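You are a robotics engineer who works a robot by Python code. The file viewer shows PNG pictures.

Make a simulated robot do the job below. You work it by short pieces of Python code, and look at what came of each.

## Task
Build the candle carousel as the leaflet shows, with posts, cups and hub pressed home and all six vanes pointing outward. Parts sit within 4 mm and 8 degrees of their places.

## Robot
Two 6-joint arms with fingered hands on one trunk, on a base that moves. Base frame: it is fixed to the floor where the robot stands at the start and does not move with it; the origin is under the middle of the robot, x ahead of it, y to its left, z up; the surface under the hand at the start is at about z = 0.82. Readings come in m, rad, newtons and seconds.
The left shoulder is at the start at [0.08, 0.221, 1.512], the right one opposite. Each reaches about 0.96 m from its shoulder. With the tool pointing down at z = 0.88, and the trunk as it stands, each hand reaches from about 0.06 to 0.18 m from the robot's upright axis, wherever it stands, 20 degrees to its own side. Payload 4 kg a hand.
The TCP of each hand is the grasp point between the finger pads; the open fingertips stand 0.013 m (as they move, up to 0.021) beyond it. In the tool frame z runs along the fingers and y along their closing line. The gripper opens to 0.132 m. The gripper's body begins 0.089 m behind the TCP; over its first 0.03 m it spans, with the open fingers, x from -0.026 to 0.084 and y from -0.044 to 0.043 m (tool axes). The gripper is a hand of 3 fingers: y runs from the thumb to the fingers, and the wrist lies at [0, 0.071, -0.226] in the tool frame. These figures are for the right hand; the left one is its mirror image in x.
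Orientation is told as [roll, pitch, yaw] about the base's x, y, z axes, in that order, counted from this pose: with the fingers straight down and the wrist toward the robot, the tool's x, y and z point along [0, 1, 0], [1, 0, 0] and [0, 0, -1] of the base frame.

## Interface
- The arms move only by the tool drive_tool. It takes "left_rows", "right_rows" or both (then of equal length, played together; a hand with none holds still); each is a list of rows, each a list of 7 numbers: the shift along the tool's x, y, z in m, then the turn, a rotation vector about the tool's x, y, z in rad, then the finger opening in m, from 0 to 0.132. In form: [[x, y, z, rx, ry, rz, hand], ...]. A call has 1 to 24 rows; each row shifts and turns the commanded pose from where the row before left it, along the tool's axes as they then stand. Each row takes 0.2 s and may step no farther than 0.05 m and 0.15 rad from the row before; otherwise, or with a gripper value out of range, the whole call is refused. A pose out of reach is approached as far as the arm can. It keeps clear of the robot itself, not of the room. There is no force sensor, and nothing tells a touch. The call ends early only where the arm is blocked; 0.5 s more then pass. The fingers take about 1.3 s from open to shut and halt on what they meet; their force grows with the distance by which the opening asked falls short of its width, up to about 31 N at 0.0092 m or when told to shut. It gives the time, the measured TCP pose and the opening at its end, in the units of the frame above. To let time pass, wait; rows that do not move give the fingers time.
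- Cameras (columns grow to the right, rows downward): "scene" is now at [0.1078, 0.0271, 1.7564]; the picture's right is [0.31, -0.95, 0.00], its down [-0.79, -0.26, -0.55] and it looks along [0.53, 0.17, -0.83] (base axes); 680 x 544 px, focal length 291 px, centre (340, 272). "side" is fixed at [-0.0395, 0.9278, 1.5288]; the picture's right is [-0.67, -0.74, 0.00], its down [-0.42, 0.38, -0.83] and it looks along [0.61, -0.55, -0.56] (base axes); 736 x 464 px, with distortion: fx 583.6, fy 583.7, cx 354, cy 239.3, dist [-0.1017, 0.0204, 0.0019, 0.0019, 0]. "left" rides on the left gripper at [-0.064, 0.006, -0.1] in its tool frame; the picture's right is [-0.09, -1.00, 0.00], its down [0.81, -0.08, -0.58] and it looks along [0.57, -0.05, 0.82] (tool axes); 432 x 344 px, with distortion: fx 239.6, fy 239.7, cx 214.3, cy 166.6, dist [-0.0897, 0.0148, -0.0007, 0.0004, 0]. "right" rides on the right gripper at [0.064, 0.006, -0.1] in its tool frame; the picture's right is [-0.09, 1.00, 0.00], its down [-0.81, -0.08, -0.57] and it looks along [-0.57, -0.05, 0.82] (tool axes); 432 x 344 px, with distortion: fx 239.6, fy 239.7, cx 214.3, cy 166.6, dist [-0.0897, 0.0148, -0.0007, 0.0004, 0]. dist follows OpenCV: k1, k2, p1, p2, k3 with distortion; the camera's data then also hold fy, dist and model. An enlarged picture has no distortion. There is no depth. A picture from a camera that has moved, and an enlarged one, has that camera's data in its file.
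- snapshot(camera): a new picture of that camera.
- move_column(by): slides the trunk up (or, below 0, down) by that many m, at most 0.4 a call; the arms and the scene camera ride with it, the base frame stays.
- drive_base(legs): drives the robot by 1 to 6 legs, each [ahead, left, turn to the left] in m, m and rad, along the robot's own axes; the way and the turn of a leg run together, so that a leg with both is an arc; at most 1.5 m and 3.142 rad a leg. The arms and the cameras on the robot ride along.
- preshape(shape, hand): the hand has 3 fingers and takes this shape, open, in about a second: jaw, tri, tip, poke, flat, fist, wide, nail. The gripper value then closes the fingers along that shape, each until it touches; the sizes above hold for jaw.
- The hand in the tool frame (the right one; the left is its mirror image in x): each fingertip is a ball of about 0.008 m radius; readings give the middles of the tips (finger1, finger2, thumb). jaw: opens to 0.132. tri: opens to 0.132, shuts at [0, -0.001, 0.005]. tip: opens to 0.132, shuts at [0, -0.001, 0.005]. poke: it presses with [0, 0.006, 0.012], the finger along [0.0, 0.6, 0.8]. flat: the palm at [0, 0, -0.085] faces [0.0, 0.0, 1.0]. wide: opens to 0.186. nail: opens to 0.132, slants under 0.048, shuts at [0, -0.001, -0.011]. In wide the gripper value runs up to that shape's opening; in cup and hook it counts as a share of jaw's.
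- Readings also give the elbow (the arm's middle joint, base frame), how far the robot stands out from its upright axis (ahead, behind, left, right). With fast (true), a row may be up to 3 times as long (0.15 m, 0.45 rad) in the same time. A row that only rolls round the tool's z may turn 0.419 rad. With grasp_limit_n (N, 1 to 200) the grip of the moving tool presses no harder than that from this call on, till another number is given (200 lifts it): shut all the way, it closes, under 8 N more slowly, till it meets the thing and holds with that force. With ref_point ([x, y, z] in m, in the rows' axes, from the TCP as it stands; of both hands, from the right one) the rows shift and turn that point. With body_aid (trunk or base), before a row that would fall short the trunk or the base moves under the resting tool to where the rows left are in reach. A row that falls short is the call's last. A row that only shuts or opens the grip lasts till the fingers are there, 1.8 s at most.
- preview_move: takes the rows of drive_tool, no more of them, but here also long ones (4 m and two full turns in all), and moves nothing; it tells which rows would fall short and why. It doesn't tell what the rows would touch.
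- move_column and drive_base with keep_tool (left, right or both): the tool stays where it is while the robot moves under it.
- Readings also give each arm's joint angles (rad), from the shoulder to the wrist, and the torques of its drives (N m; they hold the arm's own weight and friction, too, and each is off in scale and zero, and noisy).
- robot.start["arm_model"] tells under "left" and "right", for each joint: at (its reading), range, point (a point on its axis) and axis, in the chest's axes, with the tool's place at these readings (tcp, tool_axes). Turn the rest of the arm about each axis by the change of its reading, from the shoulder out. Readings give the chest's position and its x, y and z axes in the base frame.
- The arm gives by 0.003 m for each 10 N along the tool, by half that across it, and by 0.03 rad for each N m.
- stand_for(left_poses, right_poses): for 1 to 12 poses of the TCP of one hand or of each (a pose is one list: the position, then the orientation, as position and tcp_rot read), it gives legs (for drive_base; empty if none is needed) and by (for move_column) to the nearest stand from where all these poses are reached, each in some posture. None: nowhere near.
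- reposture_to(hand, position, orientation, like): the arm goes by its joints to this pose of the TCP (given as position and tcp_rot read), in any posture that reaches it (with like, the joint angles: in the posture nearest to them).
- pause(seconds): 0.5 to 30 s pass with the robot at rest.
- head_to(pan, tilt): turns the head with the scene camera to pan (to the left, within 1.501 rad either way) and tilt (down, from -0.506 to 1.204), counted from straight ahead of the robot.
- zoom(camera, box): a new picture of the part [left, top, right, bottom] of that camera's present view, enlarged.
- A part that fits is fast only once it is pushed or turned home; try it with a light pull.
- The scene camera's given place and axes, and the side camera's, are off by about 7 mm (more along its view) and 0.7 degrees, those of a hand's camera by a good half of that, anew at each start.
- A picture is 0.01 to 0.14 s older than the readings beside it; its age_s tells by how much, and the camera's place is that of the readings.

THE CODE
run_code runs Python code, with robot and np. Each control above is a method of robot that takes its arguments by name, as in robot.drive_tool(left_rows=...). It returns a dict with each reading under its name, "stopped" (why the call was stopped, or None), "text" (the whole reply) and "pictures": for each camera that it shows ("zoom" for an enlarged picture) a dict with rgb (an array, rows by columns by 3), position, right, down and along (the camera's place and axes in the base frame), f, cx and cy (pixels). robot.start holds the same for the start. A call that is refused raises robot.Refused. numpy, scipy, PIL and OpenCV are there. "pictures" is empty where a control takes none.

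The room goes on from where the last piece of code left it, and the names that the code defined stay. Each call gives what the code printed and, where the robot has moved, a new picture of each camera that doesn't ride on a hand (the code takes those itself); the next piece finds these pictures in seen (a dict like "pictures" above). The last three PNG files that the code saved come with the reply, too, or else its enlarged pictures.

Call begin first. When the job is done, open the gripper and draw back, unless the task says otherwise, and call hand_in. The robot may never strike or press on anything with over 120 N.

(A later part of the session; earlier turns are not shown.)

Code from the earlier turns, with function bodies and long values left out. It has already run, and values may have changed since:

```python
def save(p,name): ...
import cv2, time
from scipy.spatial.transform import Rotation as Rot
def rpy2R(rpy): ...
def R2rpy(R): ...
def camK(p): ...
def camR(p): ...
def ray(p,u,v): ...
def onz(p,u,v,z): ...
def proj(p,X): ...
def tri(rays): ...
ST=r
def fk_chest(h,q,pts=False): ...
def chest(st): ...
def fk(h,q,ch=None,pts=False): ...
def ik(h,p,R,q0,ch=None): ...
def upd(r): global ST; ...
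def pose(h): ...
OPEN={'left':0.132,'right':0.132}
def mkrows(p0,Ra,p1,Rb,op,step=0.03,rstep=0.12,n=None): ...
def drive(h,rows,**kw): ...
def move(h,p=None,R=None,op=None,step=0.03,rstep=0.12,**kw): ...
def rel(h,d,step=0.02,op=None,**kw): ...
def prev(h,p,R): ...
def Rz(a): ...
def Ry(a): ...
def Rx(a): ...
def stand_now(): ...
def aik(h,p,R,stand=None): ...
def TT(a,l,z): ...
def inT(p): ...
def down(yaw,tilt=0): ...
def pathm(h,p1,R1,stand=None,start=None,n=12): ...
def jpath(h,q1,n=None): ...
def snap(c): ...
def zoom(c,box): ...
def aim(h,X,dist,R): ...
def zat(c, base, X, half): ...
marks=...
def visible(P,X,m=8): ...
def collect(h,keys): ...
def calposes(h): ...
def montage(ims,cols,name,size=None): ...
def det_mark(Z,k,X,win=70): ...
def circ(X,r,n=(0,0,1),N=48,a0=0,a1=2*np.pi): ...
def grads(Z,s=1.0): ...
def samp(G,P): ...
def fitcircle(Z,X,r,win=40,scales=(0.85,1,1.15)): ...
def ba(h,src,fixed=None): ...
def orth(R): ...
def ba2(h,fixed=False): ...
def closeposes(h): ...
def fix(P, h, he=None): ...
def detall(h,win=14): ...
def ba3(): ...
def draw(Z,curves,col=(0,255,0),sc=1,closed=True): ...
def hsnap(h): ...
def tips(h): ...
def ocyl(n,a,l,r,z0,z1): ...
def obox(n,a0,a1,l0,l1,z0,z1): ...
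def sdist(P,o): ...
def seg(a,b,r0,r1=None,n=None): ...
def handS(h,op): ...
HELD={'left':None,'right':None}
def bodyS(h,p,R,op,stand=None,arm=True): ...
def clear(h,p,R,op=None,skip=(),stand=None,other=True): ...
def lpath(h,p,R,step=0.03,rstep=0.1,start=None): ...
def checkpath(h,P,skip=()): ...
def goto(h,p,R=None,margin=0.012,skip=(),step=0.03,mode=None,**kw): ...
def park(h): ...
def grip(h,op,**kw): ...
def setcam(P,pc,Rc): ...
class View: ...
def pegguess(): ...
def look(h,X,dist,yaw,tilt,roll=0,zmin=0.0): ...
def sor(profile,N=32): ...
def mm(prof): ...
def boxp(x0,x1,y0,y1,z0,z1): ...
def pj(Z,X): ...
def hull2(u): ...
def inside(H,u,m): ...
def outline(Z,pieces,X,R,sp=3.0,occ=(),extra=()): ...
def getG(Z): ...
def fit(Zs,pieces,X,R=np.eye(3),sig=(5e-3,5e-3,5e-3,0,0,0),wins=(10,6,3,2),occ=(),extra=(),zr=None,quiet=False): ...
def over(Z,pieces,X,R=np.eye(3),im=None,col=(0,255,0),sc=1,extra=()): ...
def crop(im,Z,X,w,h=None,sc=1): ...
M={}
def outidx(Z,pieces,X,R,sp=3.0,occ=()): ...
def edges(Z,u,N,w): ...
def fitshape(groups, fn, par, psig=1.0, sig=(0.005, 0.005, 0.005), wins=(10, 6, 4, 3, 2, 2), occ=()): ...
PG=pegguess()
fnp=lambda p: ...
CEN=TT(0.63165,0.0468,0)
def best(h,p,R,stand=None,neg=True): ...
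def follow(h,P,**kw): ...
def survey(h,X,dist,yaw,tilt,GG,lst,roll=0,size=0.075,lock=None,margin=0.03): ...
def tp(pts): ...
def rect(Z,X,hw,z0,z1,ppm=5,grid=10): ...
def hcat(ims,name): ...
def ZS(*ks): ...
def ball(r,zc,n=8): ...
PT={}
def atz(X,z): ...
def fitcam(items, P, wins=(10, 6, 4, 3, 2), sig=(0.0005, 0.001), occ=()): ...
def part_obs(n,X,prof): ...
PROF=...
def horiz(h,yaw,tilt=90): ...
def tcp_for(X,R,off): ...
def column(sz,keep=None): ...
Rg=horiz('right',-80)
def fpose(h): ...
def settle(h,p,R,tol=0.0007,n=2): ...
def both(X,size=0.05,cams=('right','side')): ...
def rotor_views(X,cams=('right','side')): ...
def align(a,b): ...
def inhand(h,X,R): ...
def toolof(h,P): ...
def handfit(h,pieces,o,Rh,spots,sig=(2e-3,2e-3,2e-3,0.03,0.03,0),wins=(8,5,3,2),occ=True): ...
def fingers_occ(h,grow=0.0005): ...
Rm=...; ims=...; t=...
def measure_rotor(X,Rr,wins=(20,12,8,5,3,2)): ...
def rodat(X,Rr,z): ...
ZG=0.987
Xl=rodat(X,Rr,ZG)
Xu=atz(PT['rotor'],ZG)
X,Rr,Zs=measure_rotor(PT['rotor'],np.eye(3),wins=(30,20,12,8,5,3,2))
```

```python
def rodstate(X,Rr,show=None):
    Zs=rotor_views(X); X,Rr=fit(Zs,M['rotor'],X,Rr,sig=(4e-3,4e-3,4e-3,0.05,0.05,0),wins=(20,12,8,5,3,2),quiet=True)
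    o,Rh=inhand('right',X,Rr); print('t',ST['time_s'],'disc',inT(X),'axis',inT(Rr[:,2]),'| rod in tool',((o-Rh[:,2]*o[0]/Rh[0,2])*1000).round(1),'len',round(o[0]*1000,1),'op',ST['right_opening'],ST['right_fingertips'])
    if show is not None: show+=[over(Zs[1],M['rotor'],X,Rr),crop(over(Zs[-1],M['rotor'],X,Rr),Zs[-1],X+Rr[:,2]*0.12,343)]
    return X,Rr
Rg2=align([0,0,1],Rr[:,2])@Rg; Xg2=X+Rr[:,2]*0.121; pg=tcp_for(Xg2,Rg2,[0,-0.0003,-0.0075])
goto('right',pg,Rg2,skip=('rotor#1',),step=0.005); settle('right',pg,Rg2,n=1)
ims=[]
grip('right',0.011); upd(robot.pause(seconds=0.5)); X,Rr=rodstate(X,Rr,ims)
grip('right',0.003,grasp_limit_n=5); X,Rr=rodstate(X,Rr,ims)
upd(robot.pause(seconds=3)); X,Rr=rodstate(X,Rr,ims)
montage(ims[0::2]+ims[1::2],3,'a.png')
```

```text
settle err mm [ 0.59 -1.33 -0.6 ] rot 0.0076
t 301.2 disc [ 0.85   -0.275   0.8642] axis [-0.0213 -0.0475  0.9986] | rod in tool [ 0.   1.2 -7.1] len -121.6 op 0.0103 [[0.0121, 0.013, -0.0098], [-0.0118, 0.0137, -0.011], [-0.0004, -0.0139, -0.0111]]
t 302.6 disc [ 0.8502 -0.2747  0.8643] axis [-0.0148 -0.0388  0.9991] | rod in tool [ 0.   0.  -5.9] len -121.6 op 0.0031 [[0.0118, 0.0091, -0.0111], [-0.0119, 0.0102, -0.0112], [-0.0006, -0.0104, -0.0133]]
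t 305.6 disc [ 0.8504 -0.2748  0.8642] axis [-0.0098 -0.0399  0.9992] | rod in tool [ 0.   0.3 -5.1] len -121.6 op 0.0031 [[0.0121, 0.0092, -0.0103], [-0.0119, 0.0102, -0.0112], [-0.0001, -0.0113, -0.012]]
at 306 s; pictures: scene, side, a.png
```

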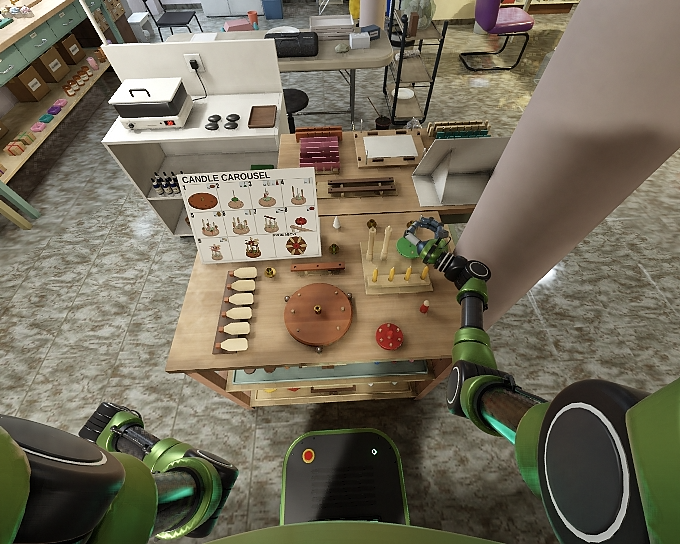

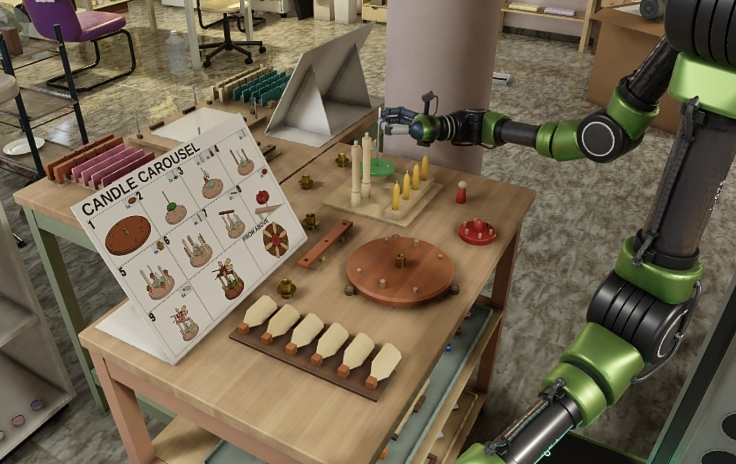

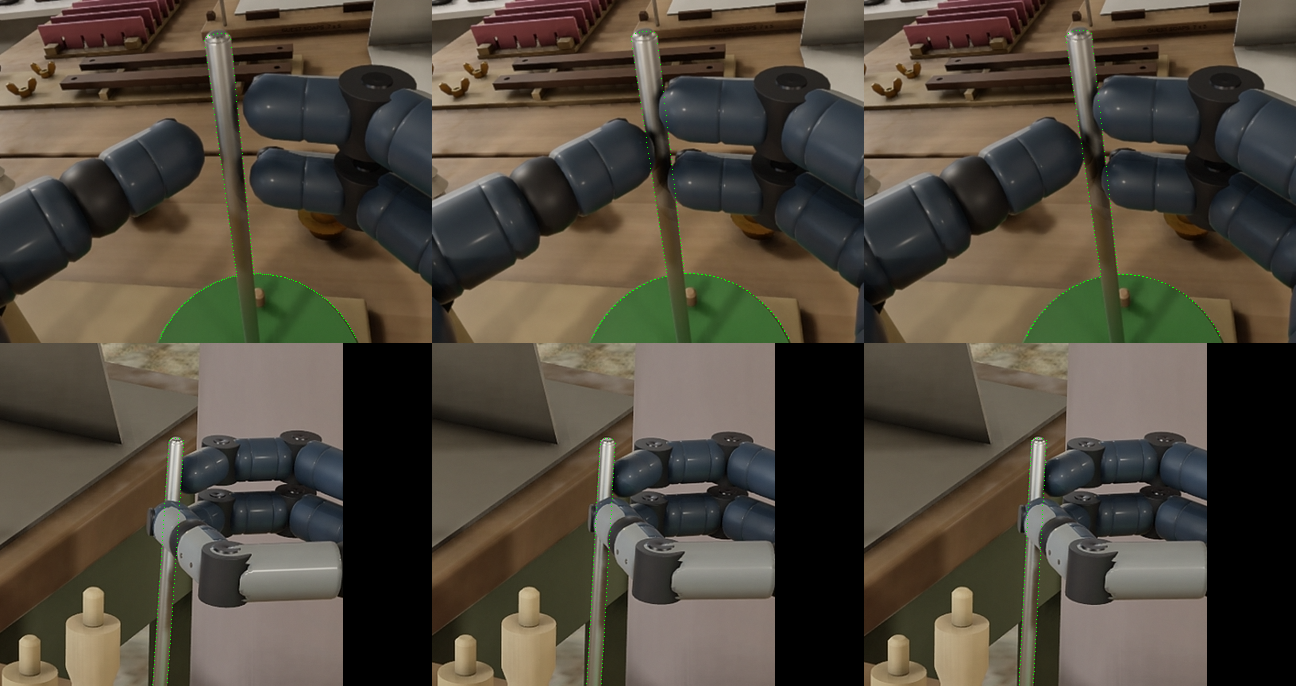

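```python
ims=[]
grip('right',0.0,grasp_limit_n=5); X,Rr=rodstate(X,Rr,ims)
upd(robot.pause(seconds=2)); X,Rr=rodstate(X,Rr,ims)
upd(robot.pause(seconds=5)); X,Rr=rodstate(X,Rr,ims)
montage(ims[0::2]+ims[1::2],3,'a.png')
```

```text
t 306.3 disc [ 0.8516 -0.2737  0.8644] axis [ 0.0278 -0.0161  0.9995] | rod in tool [ 0.  -2.6  1.3] len -121.5 op 0.0004 [[0.0115, 0.0049, -0.0117], [-0.0122, 0.0048, -0.0105], [0.0, -0.0052, -0.0132]]
t 308.3 disc [ 0.8526 -0.2735  0.8643] axis [ 0.0547 -0.0079  0.9985] | rod in tool [ 0.  -3.1  5.7] len -121.7 op 0.0004 [[0.0118, 0.0048, -0.0117], [-0.0122, 0.0048, -0.0122], [0.0, -0.0052, -0.0132]]
t 313.3 disc [ 0.8527 -0.2735  0.8643] axis [ 0.0544 -0.0077  0.9985] | rod in tool [ 0.  -3.1  5.7] len -121.7 op 0.0004 [[0.0118, 0.0048, -0.0117], [-0.0122, 0.0048, -0.0122], [0.0, -0.0052, -0.0132]]
at 313 s; pictures: scene, side, a.png
```

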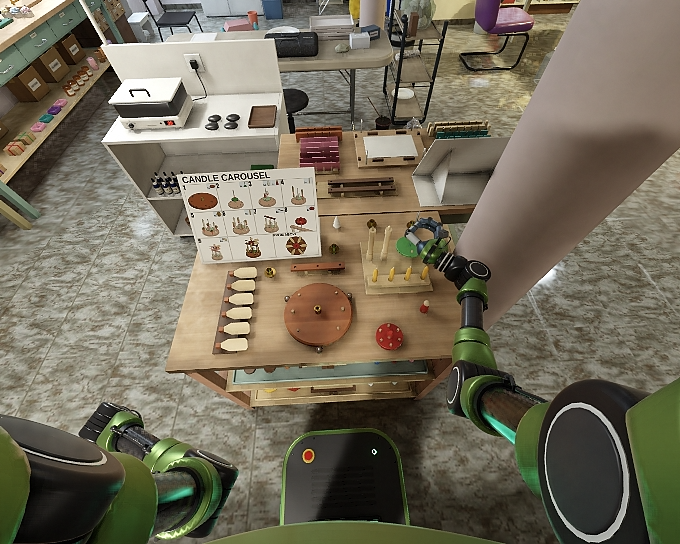

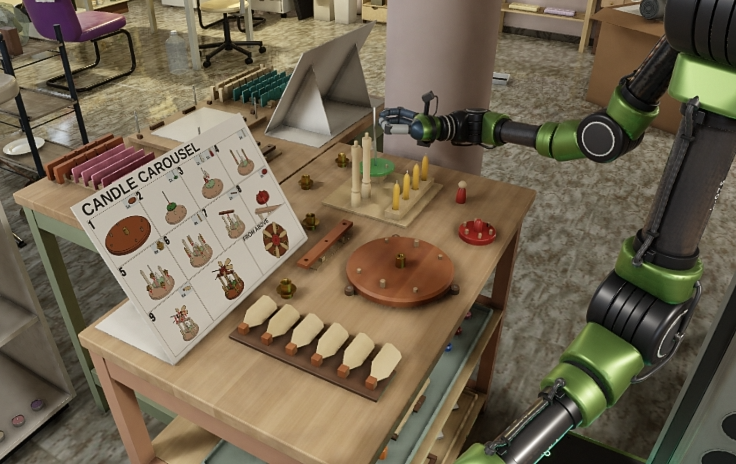

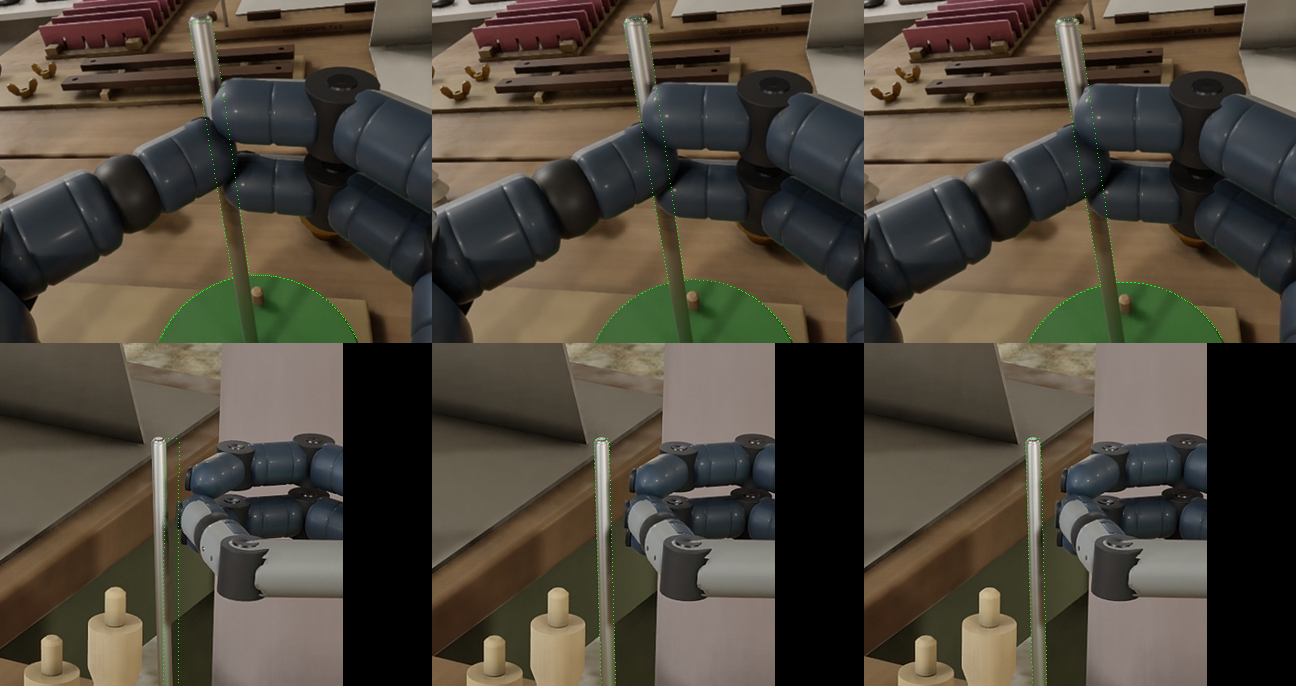

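```python
grip('right',0.02); upd(robot.pause(seconds=0.5)); X,Rr=rodstate(X,Rr)
def relmove(h,d,dR=np.eye(3),step=0.005,**kw):
    t,Rm=pose(h); return drive(h,mkrows(t,Rm,t+np.array(d),dR@Rm,OPEN[h],step),**kw)
def center_rod(X,Rr,off,tol=0.0005):
    Rg2=align([0,0,1],Rr[:,2])@Rg; Xg2=X+Rr[:,2]*0.121; pg=tcp_for(Xg2,Rg2,off)
    goto('right',pg,Rg2,skip=('rotor#1',),step=0.005)
    for i in range(4):
        X,Rr=rodstate(X,Rr); o,Rh=inhand('right',X,Rr); e=(o-Rh[:,2]*o[0]/Rh[0,2])-off; e[0]=0
        if np.linalg.norm(e)<tol or i==3: break
        relmove('right',pose('right')[1]@e*0.8)
    return X,Rr
X,Rr=center_rod(X,Rr,np.array([0,-0.0003,-0.0117]))
ims=[]
grip('right',0.0105); upd(robot.pause(seconds=0.5)); X,Rr=rodstate(X,Rr,ims)
grip('right',0.0048,grasp_limit_n=4); X,Rr=rodstate(X,Rr,ims)
relmove('right',Rr[:,2]*0.004); X,Rr=rodstate(X+Rr[:,2]*0.003,Rr,ims)
upd(robot.pause(seconds=3)); X,Rr=rodstate(X,Rr,ims)
montage(ims[0::2]+ims[1::2],4,'a.png')
```

```text
t 314.8 disc [ 0.8526 -0.2735  0.8643] axis [ 0.0547 -0.0077  0.9985] | rod in tool [ 0.  -3.1  5.7] len -121.7 op 0.0202 [[0.0122, 0.0181, -0.0106], [-0.0129, 0.0178, -0.0113], [-0.0003, -0.0195, -0.0126]]
t 316.0 disc [ 0.8533 -0.2732  0.8649] axis [ 0.0437 -0.0095  0.999 ] | rod in tool [  0.   -1.5 -13.5] len -119.9 op 0.0202 [[0.0122, 0.0181, -0.0106], [-0.0129, 0.0178, -0.0113], [-0.0003, -0.0195, -0.0126]]
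t 316.5 disc [ 0.8529 -0.2739  0.864 ] axis [ 0.053  -0.0061  0.9986] | rod in tool [ 0.   0.1 -9.7] len -119.8 op 0.0202 [[0.0122, 0.0181, -0.0106], [-0.0129, 0.0178, -0.0113], [-0.0003, -0.0195, -0.0126]]
t 317.2 disc [ 0.8527 -0.2731  0.8648] axis [ 0.051  -0.0083  0.9987] | rod in tool [  0.   -0.8 -12.8] len -119.4 op 0.0202 [[0.0122, 0.0181, -0.0106], [-0.0129, 0.0178, -0.0113], [-0.0003, -0.0195, -0.0126]]
t 317.6 disc [ 0.8533 -0.2739  0.8644] axis [ 0.0473 -0.0089  0.9988] | rod in tool [  0.    0.  -12.2] len -120.3 op 0.0202 [[0.0122, 0.0181, -0.0106], [-0.0129, 0.0178, -0.0113], [-0.0003, -0.0195, -0.0126]]
t 319.0 disc [ 0.8532 -0.2738  0.8646] axis [ 0.0484 -0.009   0.9988] | rod in tool [  0.   -0.1 -12.1] len -120.1 op 0.0123 [[0.0118, 0.0127, -0.0115], [-0.0117, 0.0145, -0.011], [-0.0005, -0.0155, -0.0111]]
t 320.6 disc [ 0.8533 -0.2739  0.8645] axis [ 0.0477 -0.0102  0.9988] | rod in tool [  0.    0.1 -12.1] len -120.2 op 0.0056 [[0.0119, 0.0101, -0.011], [-0.012, 0.0103, -0.011], [0.0004, -0.0107, -0.0121]]
t 321.4 disc [ 0.8533 -0.2747  0.8669] axis [0.0439 0.001  0.999 ] | rod in tool [  0.    0.1 -12.3] len -120.5 op 0.0051 [[0.0119, 0.0101, -0.011], [-0.0118, 0.0099, -0.0123], [0.0005, -0.0111, -0.0132]]
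t 324.4 disc [ 0.8534 -0.2746  0.8645] axis [0.0614 0.0039 0.9981] | rod in tool [ 0.  -0.1 -9.9] len -123.2 op 0.0038 [[0.0119, 0.0101, -0.011], [-0.0121, 0.0113, -0.0112], [0.0006, -0.0113, -0.0119]]
at 324 s; pictures: scene, side, a.png
```

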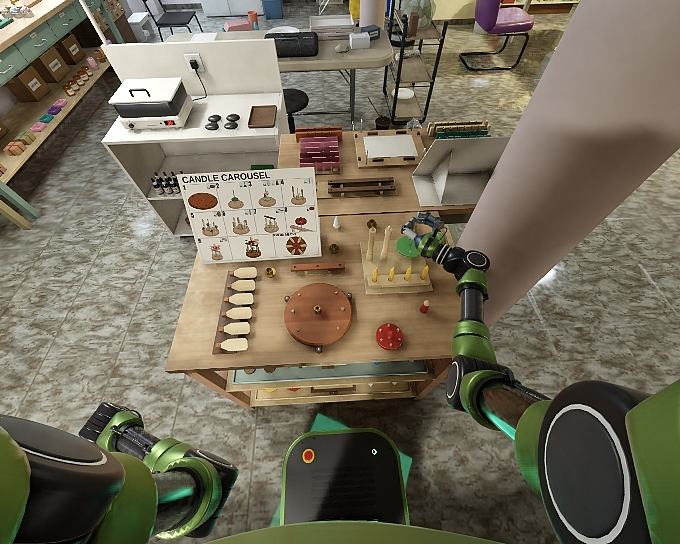

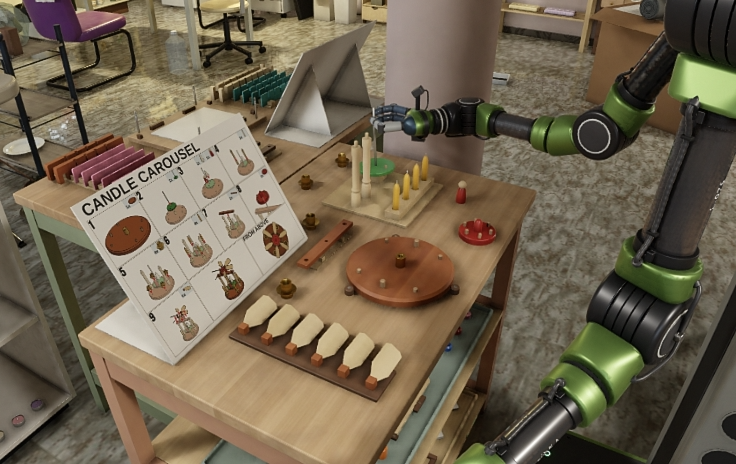

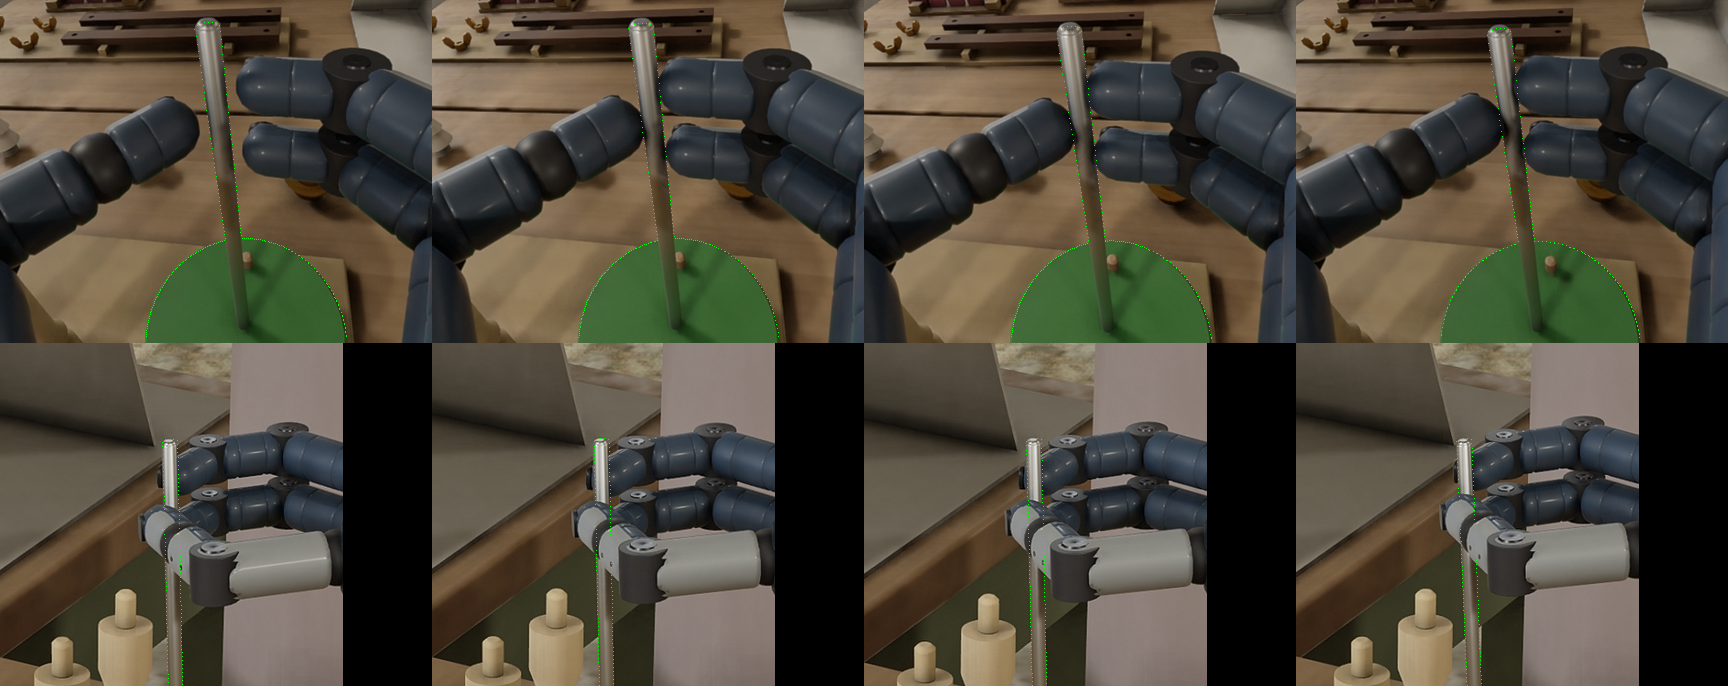

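```python
grip('right',0.02)
ims=[]
for sh in ['fist','poke','flat','wide']:
    r=upd(robot.preshape(shape=sh,hand='left')); print(sh,r['left_opening'],r['left_fingertips']); ims.append(snap('left')['rgb'])
    for op in (0.04,0.0):
        r=upd(robot.drive_tool(left_rows=[[0,0,0,0,0,0,op]])); upd(robot.pause(seconds=0.5)); print('  ',op,ST['left_opening'],ST['left_fingertips']); ims.append(snap('left')['rgb'])
upd(robot.preshape(shape='jaw',hand='left')); OPEN['left']=0.132
montage(ims,3,'a.png')
```

```text
fist 0.0 [[-0.0129, -0.036, -0.0749], [0.0123, -0.0356, -0.0751], [0.0002, 0.0003, 0.0069]]
   0.04 0.0 [[-0.012, -0.0353, -0.0753], [0.0115, -0.0349, -0.0765], [-0.0003, 0.0012, 0.0061]]
   0.0 0.0 [[-0.012, -0.0353, -0.0753], [0.0115, -0.0349, -0.0765], [-0.0003, 0.0012, 0.0061]]
poke 0.0 [[-0.0126, -0.0152, -0.0424], [0.0122, -0.0171, -0.0411], [0.0001, 0.0383, -0.0172]]
   0.04 0.0 [[-0.0113, -0.0147, -0.0416], [0.0116, -0.0174, -0.0426], [-0.0001, 0.0384, -0.0181]]
   0.0 0.0 [[-0.0113, -0.0147, -0.0416], [0.012, -0.0172, -0.0435], [-0.0001, 0.0384, -0.0181]]
flat 0.1261 [[-0.012, -0.0101, 0.0068], [0.0118, -0.0128, 0.0054], [-0.0001, 0.0293, -0.0033]]
   0.04 0.1261 [[-0.0127, -0.0108, 0.0069], [0.0125, -0.0133, 0.0055], [-0.0007, 0.0294, -0.0018]]
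   0.0 0.1261 [[-0.0127, -0.0108, 0.0069], [0.0125, -0.0133, 0.0055], [-0.0007, 0.0294, -0.0018]]
wide 0.1323 [[-0.0118, 0.0893, -0.0024], [0.012, 0.0735, 0.006], [0.0004, -0.0672, 0.0081]]
   0.04 0.0391 [[-0.012, 0.0277, 0.0047], [0.0113, 0.0271, 0.0057], [-0.0001, -0.0296, 0.0038]]
   0.0 0.0002 [[-0.0119, 0.0, 0.0032], [0.012, 0.0003, 0.0021], [0.0, 0.0018, 0.0003]]
at 363 s; pictures: scene, side, a.png
```

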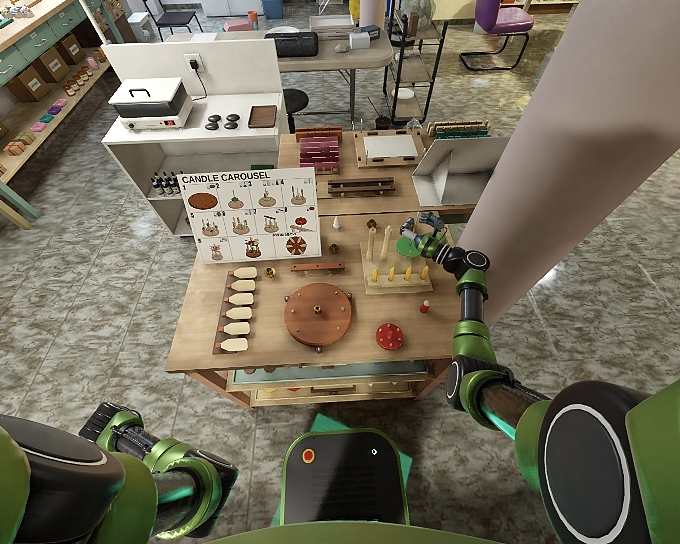

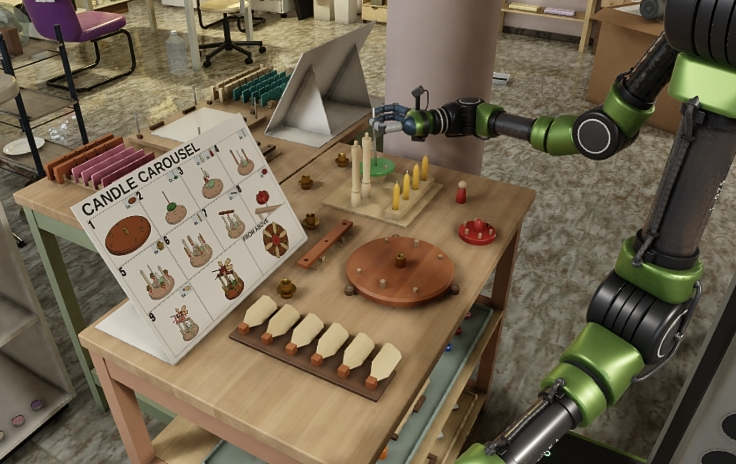

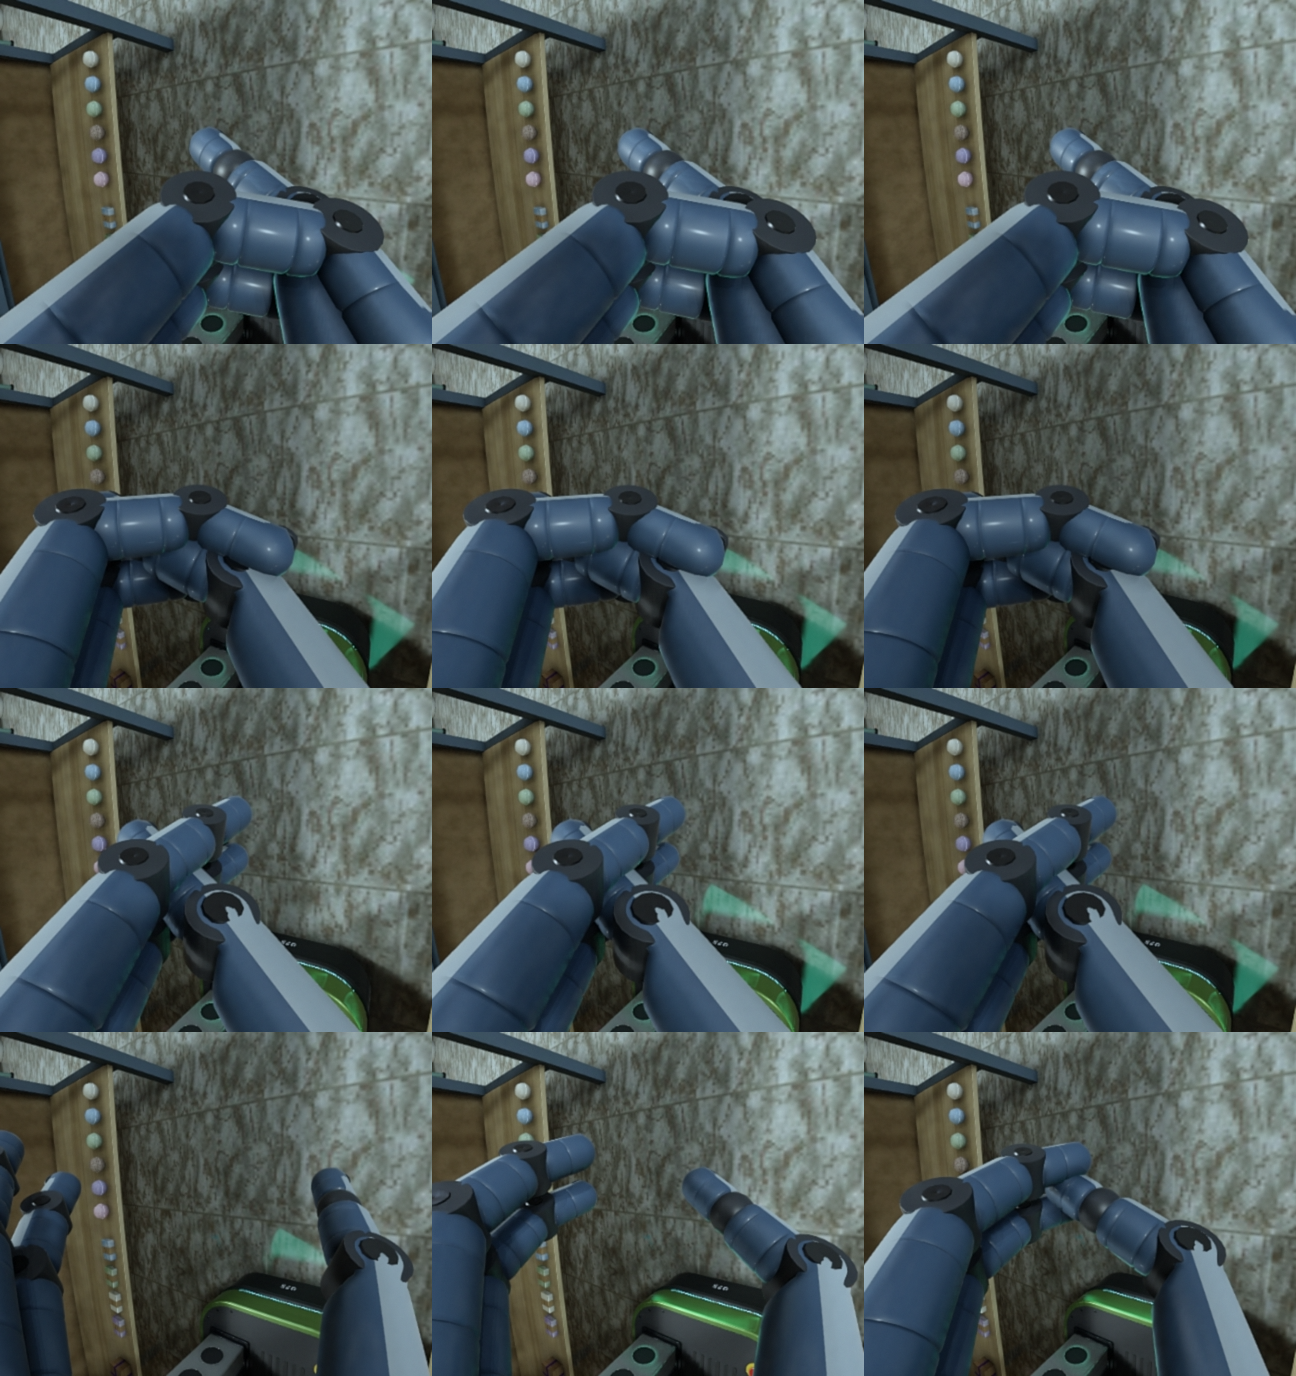

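```python
X,Rr=rodstate(X,Rr)
X,Rr=center_rod(X,Rr,np.array([0,-0.0002,-0.0122]))
o,Rh=inhand('right',X,Rr)
def track(tag=''):
    global o,Rh
    o,Rh,Zs,X1,R1=handfit('right',M['rotor'],o,Rh,[(0,0.06),(0.135,0.03)],sig=(4e-3,3e-3,4e-3,0.05,0.05,0),wins=(14,8,5,3,2))
    rod=(o-Rh[:,2]*o[0]/Rh[0,2])*1000; print(tag,'t',ST['time_s'],'len %.2f'%(o[0]*1000),'rod',rod[1:].round(2),'axis',Rh[1:,2],'op',ST['right_opening']); return Zs,X1,R1,rod
track('open')
grip('right',0.0105); upd(robot.pause(seconds=0.5)); track()
grip('right',0.003,grasp_limit_n=8); track('squeezed')
relmove('right',Rr[:,2]*0.004); track('lifted')
for i in range(3):
    upd(robot.pause(seconds=1.5)); Zs,X1,R1,rod=track()
hcat([over(Z,M['rotor'],X1,R1) for Z in Zs],'a.png')
```

```text
t 363.4 disc [ 0.8534 -0.2746  0.8644] axis [0.0614 0.0031 0.9981] | rod in tool [ 0.  -0.  -9.9] len -123.3 op 0.0196 [[0.0123, 0.0184, -0.0102], [-0.012, 0.0183, -0.0097], [0.0003, -0.0194, -0.0123]]
t 364.1 disc [ 0.8527 -0.2741  0.8643] axis [0.0671 0.0027 0.9977] | rod in tool [  0.   -0.4 -11.9] len -121.1 op 0.0196 [[0.0123, 0.0184, -0.0102], [-0.012, 0.0183, -0.0097], [0.0003, -0.0194, -0.0123]]
open t 364.1 len -120.06 rod [ -0.33 -12.31] axis [0.0008 0.0039] op 0.0196
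 t 365.6 len -120.24 rod [ -0.23 -12.27] axis [0.0006 0.0024] op 0.0116
squeezed t 366.9 len -120.28 rod [  0.73 -13.14] axis [ 0.0073 -0.003 ] op 0.0048
lifted t 367.7 len -120.39 rod [  0.53 -12.95] axis [0.0051 0.0047] op 0.004
 t 369.2 len -120.50 rod [  0.22 -12.43] axis [0.0031 0.0083] op 0.004
 t 370.7 len -120.66 rod [  0.32 -12.05] axis [0.0041 0.0113] op 0.0041
 t 372.2 len -120.61 rod [  0.18 -12.2 ] axis [0.0028 0.0099] op 0.004
at 372 s; pictures: scene, side, a.png
```

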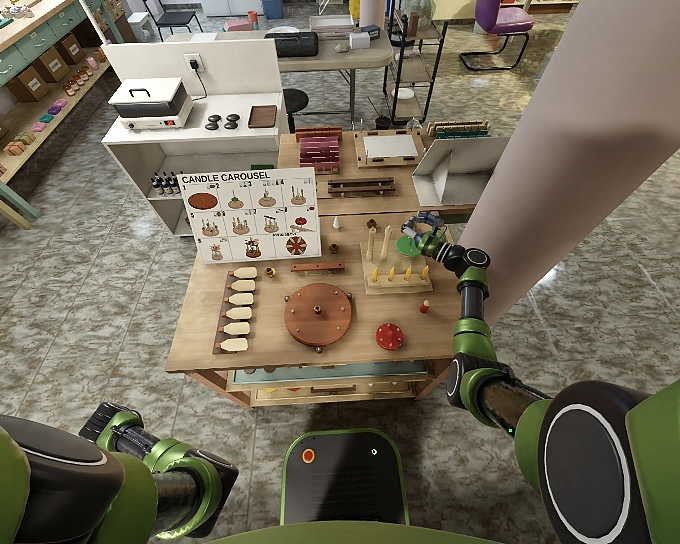

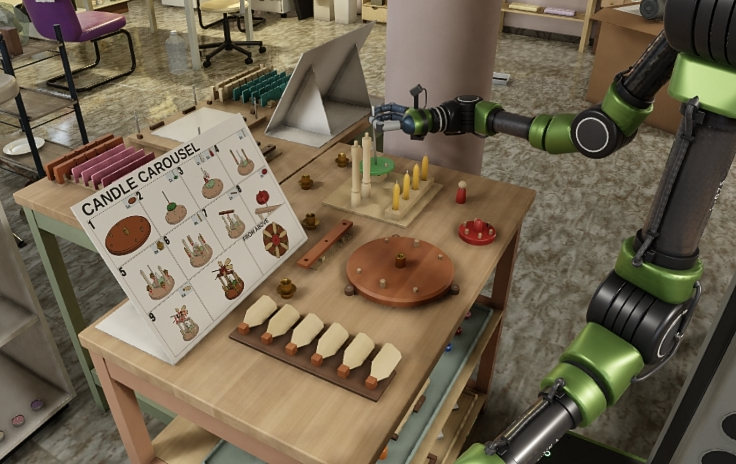

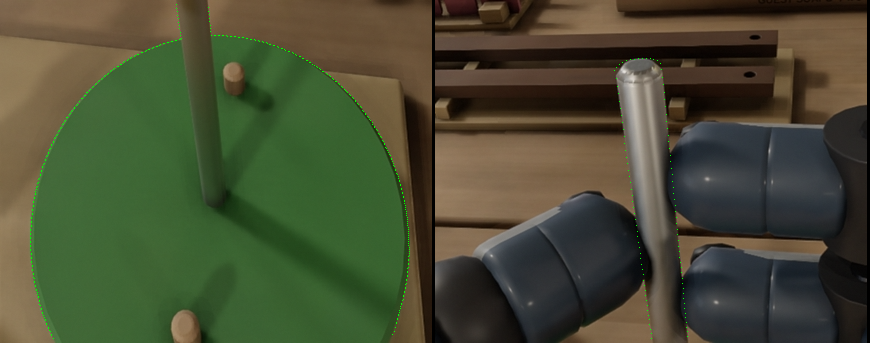

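```python
for i in range(6):
    upd(robot.pause(seconds=2)); Zs,X1,R1,rod=track()
    if abs(rod[2]+12.3)>2.0: break
hcat([over(Z,M['rotor'],X1,R1) for Z in Zs],'a.png')
```

```text
t 374.2 len -120.60 rod [  0.19 -12.15] axis [0.0029 0.0103] op 0.004
 t 376.2 len -120.60 rod [  0.2  -12.21] axis [0.0029 0.0099] op 0.004
 t 378.2 len -120.61 rod [  0.2  -12.18] axis [0.003  0.0101] op 0.004
 t 380.2 len -120.62 rod [  0.19 -12.18] axis [0.0029 0.0101] op 0.004
 t 382.2 len -120.61 rod [  0.19 -12.16] axis [0.0029 0.0103] op 0.004
 t 384.2 len -120.63 rod [  0.18 -12.17] axis [0.0028 0.0102] op 0.004
at 384 s; pictures: scene, side, a.png
```

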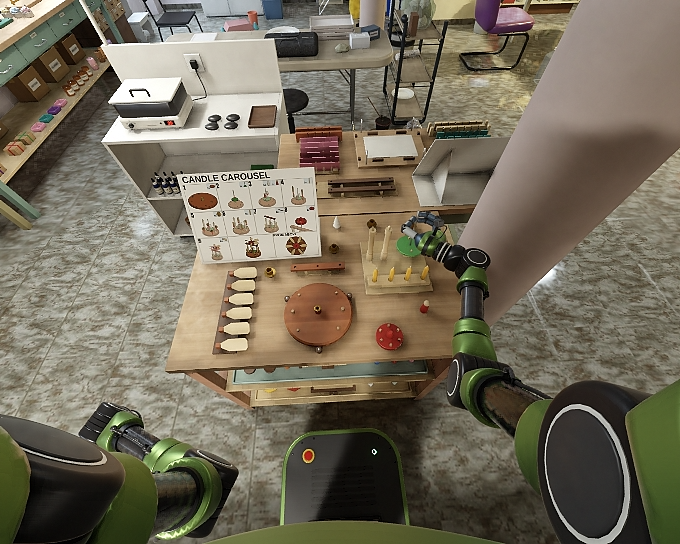

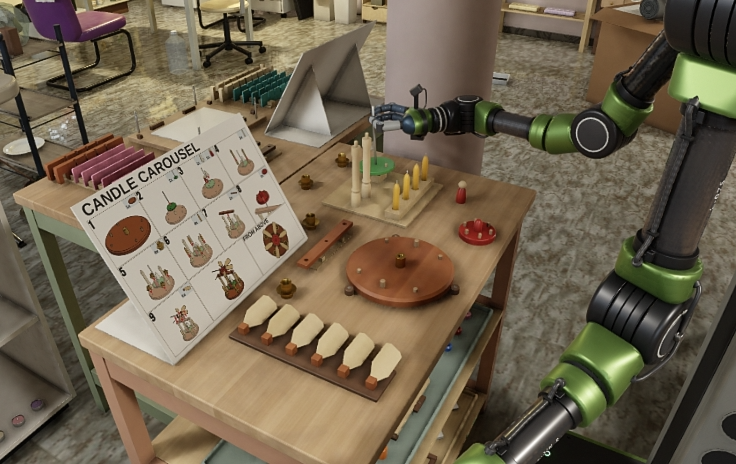

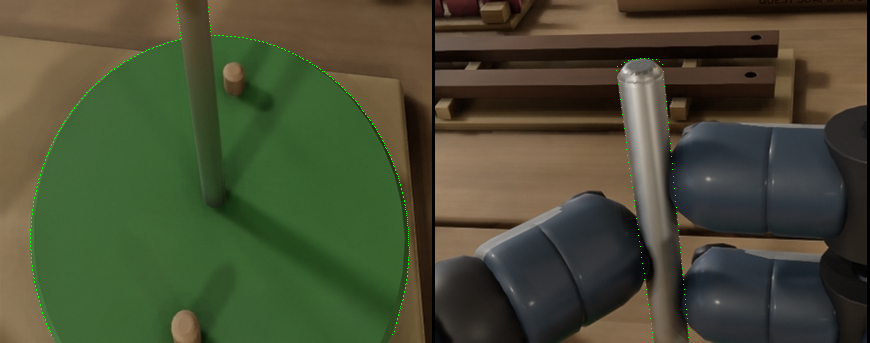

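```python
t,Rm=pose('right'); ax=Rm@Rh[:,2]
relmove('right',ax*0.010,step=0.004); track('10mm')
# straighten about the stub
t,Rm=pose('right'); dR=align(Rm@Rh[:,2],[0,0,1]); stub=t+Rm@(o-Rh[:,2]*0.033)
follow('right',lpath('right',stub+dR@(t-stub)+[0,0,0.003],dR@Rm,step=0.004)); track('upright')
relmove('right',[0,0,0.004]); relmove('right',[0,0,-0.004]); Zs,X1,R1,rod=track('wiggle'); print(inT(X1),inT(R1[:,2]))
```

```text
10mm t 385.1 len -120.70 rod [  0.18 -12.25] axis [0.0055 0.0034] op 0.0041
upright t 386.0 len -120.67 rod [  0.18 -12.25] axis [0.0038 0.0081] op 0.0041
wiggle t 387.2 len -120.71 rod [  0.16 -12.23] axis [0.0062 0.006 ] op 0.0041
[ 0.8508 -0.2746  0.8829] [0.0049 0.0029 1.    ]
at 387 s; pictures: scene, side, 1019_zoom.png, 1023_zoom.png, 1024_zoom.png
```

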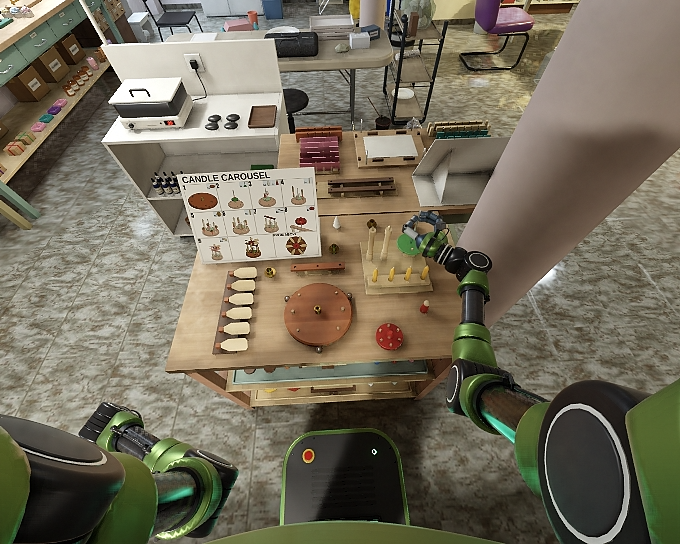

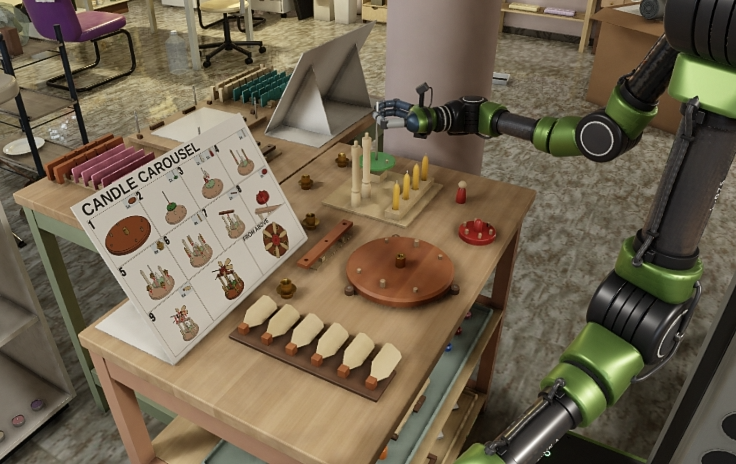

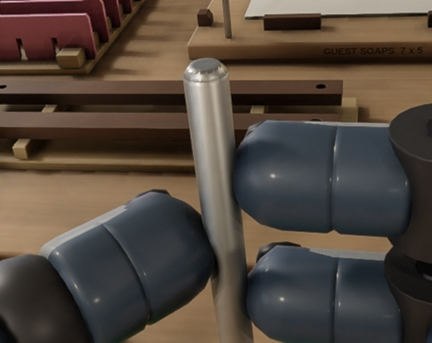

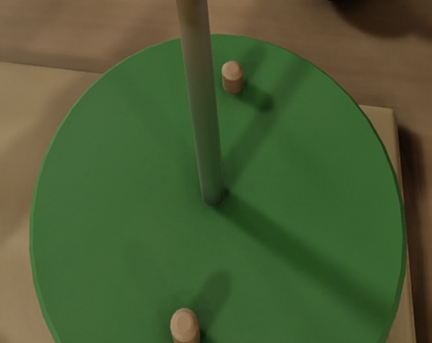

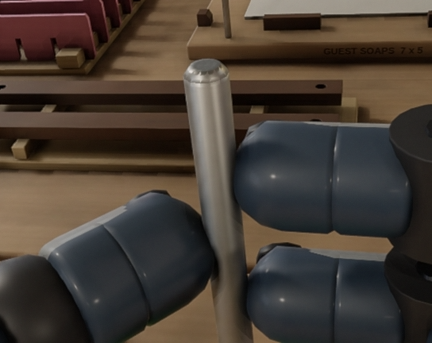

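```python
def held(h,o,Rh,kind):
    S=[]
    if kind=='rotor':
        S+=seg((0,0,-0.038),(0,0,0.15),0.004)+[np.r_[x,0.008] for x in circ([0,0,-0.003],0.04,N=20)]
    else:
        for r,z0,z1 in PROF[kind]:
            if r>2: S+=seg((0,0,(z0+min(r*0.6,(z1-z0)/2))/1000),(0,0,(z1-min(r*0.6,(z1-z0)/2))/1000),r/1000)
    S=np.array(S); HELD[h]=np.c_[S[:,:3]@Rh.T+o,S[:,3]]
part_obs('rotor',None,None); held('right',o,Rh,'rotor')
def place_pose(h,X,o,Rh,Rnom):
    R=align(Rnom@Rh[:,2],[0,0,1])@Rnom; return np.array(X)-R@o,R
t,Rm=pose('right')
goto('right',t+[0,0,0.09],Rm,step=0.012,margin=0.0); track('up')
p,R=place_pose('right',TT(0.74,-0.25,0.973),o,Rh,Rg); goto('right',p,R,step=0.015); track('mid')
p,R=place_pose('right',atz(CEN,0.973),o,Rh,Rg); goto('right',p,R,step=0.02); track('over')
p,R=place_pose('right',atz(CEN,0.925),o,Rh,Rg); goto('right',p,R,step=0.015); Zs,X1,R1,rod=track('low'); print(inT(X1),inT(R1[:,2]))
A=both(atz(CEN,0.89),0.07,('side',)); hcat([over(Z,M['rotor'],X1,R1) for Z in Zs+A],'a.png')
```

```text
up t 389.2 len -120.77 rod [  0.21 -12.18] axis [-0.0084  0.0081] op 0.0041
mid t 391.2 len -120.79 rod [  0.15 -12.22] axis [-0.0094  0.0159] op 0.0041
over t 395.5 len -121.14 rod [  0.2  -12.27] axis [-0.0258  0.0116] op 0.0041
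low t 396.7 len -121.20 rod [  0.2  -12.19] axis [-0.0207  0.0072] op 0.0041
[0.6315 0.0453 0.9252] [-0.0027 -0.0014  1.    ]
at 397 s; pictures: scene, side, a.png
```

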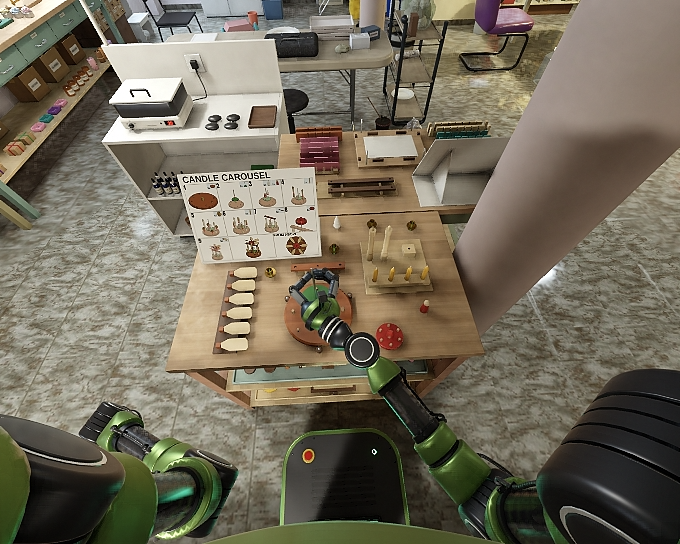

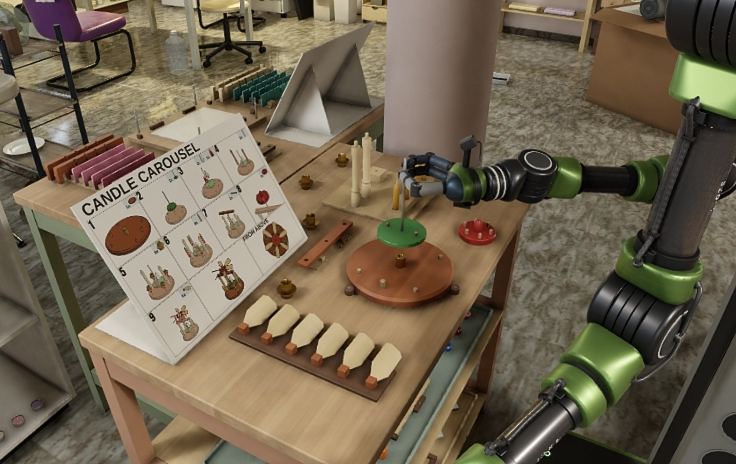

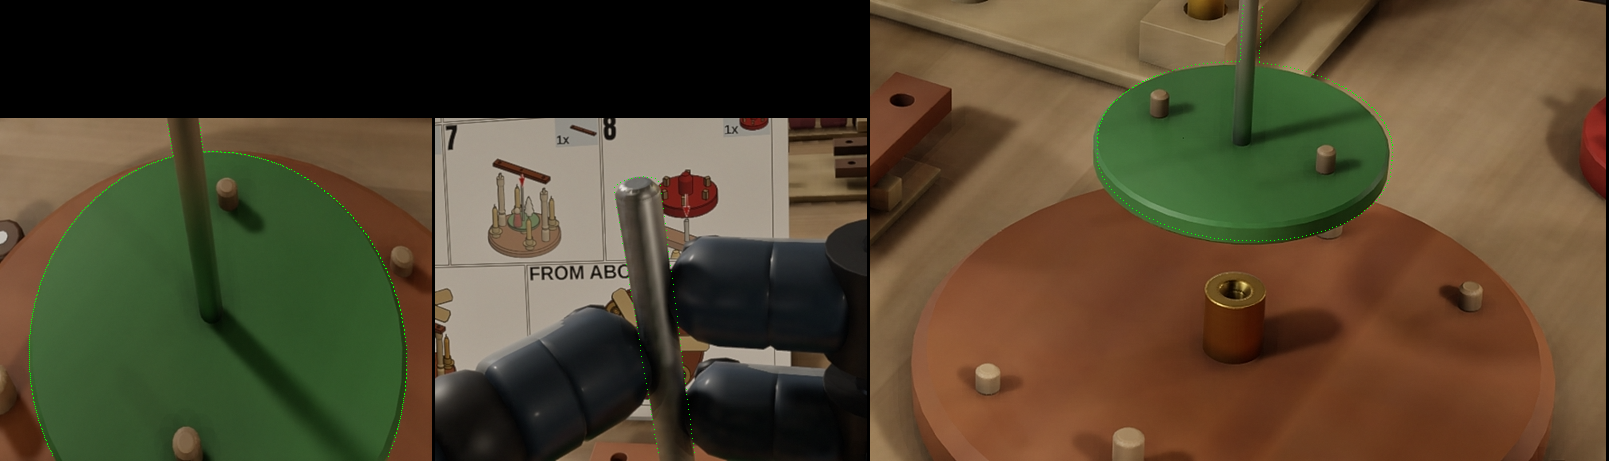

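```python
M['screw']=sor(mm([(2.95,-0.3),(2.95,0)]))
STATIC={k:(M[k[0]],PG[k]) for k in PG}
STATIC.update({k:(M['screw'],marks[k]) for k in('s1','s2','s3')})
def world(pieces,X,R=np.eye(3)): return [p@R.T+X for p in pieces]
def hidden(P,X,occ):
    Pn={k:v for k,v in P.items() if k!='dist'}; u=pj(Pn,X); d=np.linalg.norm(X-P['position'])
    for p in occ:
        if ((p-P['position'])@P['along']).min()<0.01 or np.linalg.norm(p.mean(0)-P['position'])>d+0.02: continue
        if inside(hull2(pj(Pn,p)),u,1.5)[0]: return True
    return False
def lockview(v,occ=(),names=None,nmax=6,sig=(0.0005,0.001),verbose=True):
    items=[];used=[]; half=v.P['rgb'].shape[1]/12
    for k,(pcs,X) in STATIC.items():
        if names and k not in names: continue
        c=np.vstack(pcs).mean(0)+X
        if visible(v.P,c,12) and not hidden(v.P,c,occ) and len(items)<nmax:
            ext=np.ptp(np.vstack(pcs),axis=0).max()
            items.append((v.z(c,float(np.clip(ext*0.8*v.P['f']/np.linalg.norm(c-v.P['position']),half,120))),pcs,X)); used.append(k)
    if not items: print('  no lock'); return []
    oc=[p for p in occ if ((p-v.P['position'])@v.P['along']).min()>0.01]
    pc,R,x,med=fitcam(items,v.P,sig=sig,occ=oc); v.P=setcam(v.P,pc,R)
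    if verbose: print('  lock',v.c,used,x.round(1),'med %.2f'%med)
    return [(setcam(Z,pc,R),pcs,X) for Z,pcs,X in items]
def locate(h,pieces,X,R,spots,cams=('side',),sig=(2e-3,2e-3,2e-3,0.03,0.03,0),wins=(10,6,4,3,2),lock=True,xocc=(),zr=None):
    fo=fingers_occ(h); Zs=[]; vh=None
    for c in (h,)+tuple(cams):
        v=View(c)
        if c!='side' and lock: lockview(v,fo+world(pieces,X,R)+list(xocc),sig=(0.0005,0.001) if c!='scene' else (0.002,0.003))
        if c==h: vh=v
        for dz,size in spots:
            Y=X+R[:,2]*dz if np.isscalar(dz) else X+R@np.array(dz)
            if visible(v.P,Y): Zs.append(v.z(Y,float(np.clip(size*v.P['f']/np.linalg.norm(Y-v.P['position']),v.P['rgb'].shape[1]/12,150))))
    X,R=fit(Zs,pieces,X,R,sig=sig,wins=wins,occ=fo+list(xocc),zr=zr)
    t,Rm=toolof(h,vh.P); return X,R,Zs,Rm.T@(X-t),Rm.T@R
X1,R1,Zs,o,Rh=locate('right',M['rotor'],X1,R1,[(0,0.06),(0.09,0.06)])
stub=X1-R1[:,2]*0.036; print('stub err',inT(stub-PG['bush'])*1000)
hcat([over(Z,M['rotor'],X1,R1) for Z in Zs[:3]],'a.png')
```

```text
lock right ['pL', 'cFR', 's1'] [ 0.5  0.5 -1.2  1.4  0.   0.9] med 0.18
  fit [0.6325 0.0457 0.9241] axis [-0.0002 -0.0012  1.    ] n [543, 328, 420, 239] med px 0.25
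stub err [ 0.8447 -1.0394 21.2758]
at 397 s; pictures: a.png
```

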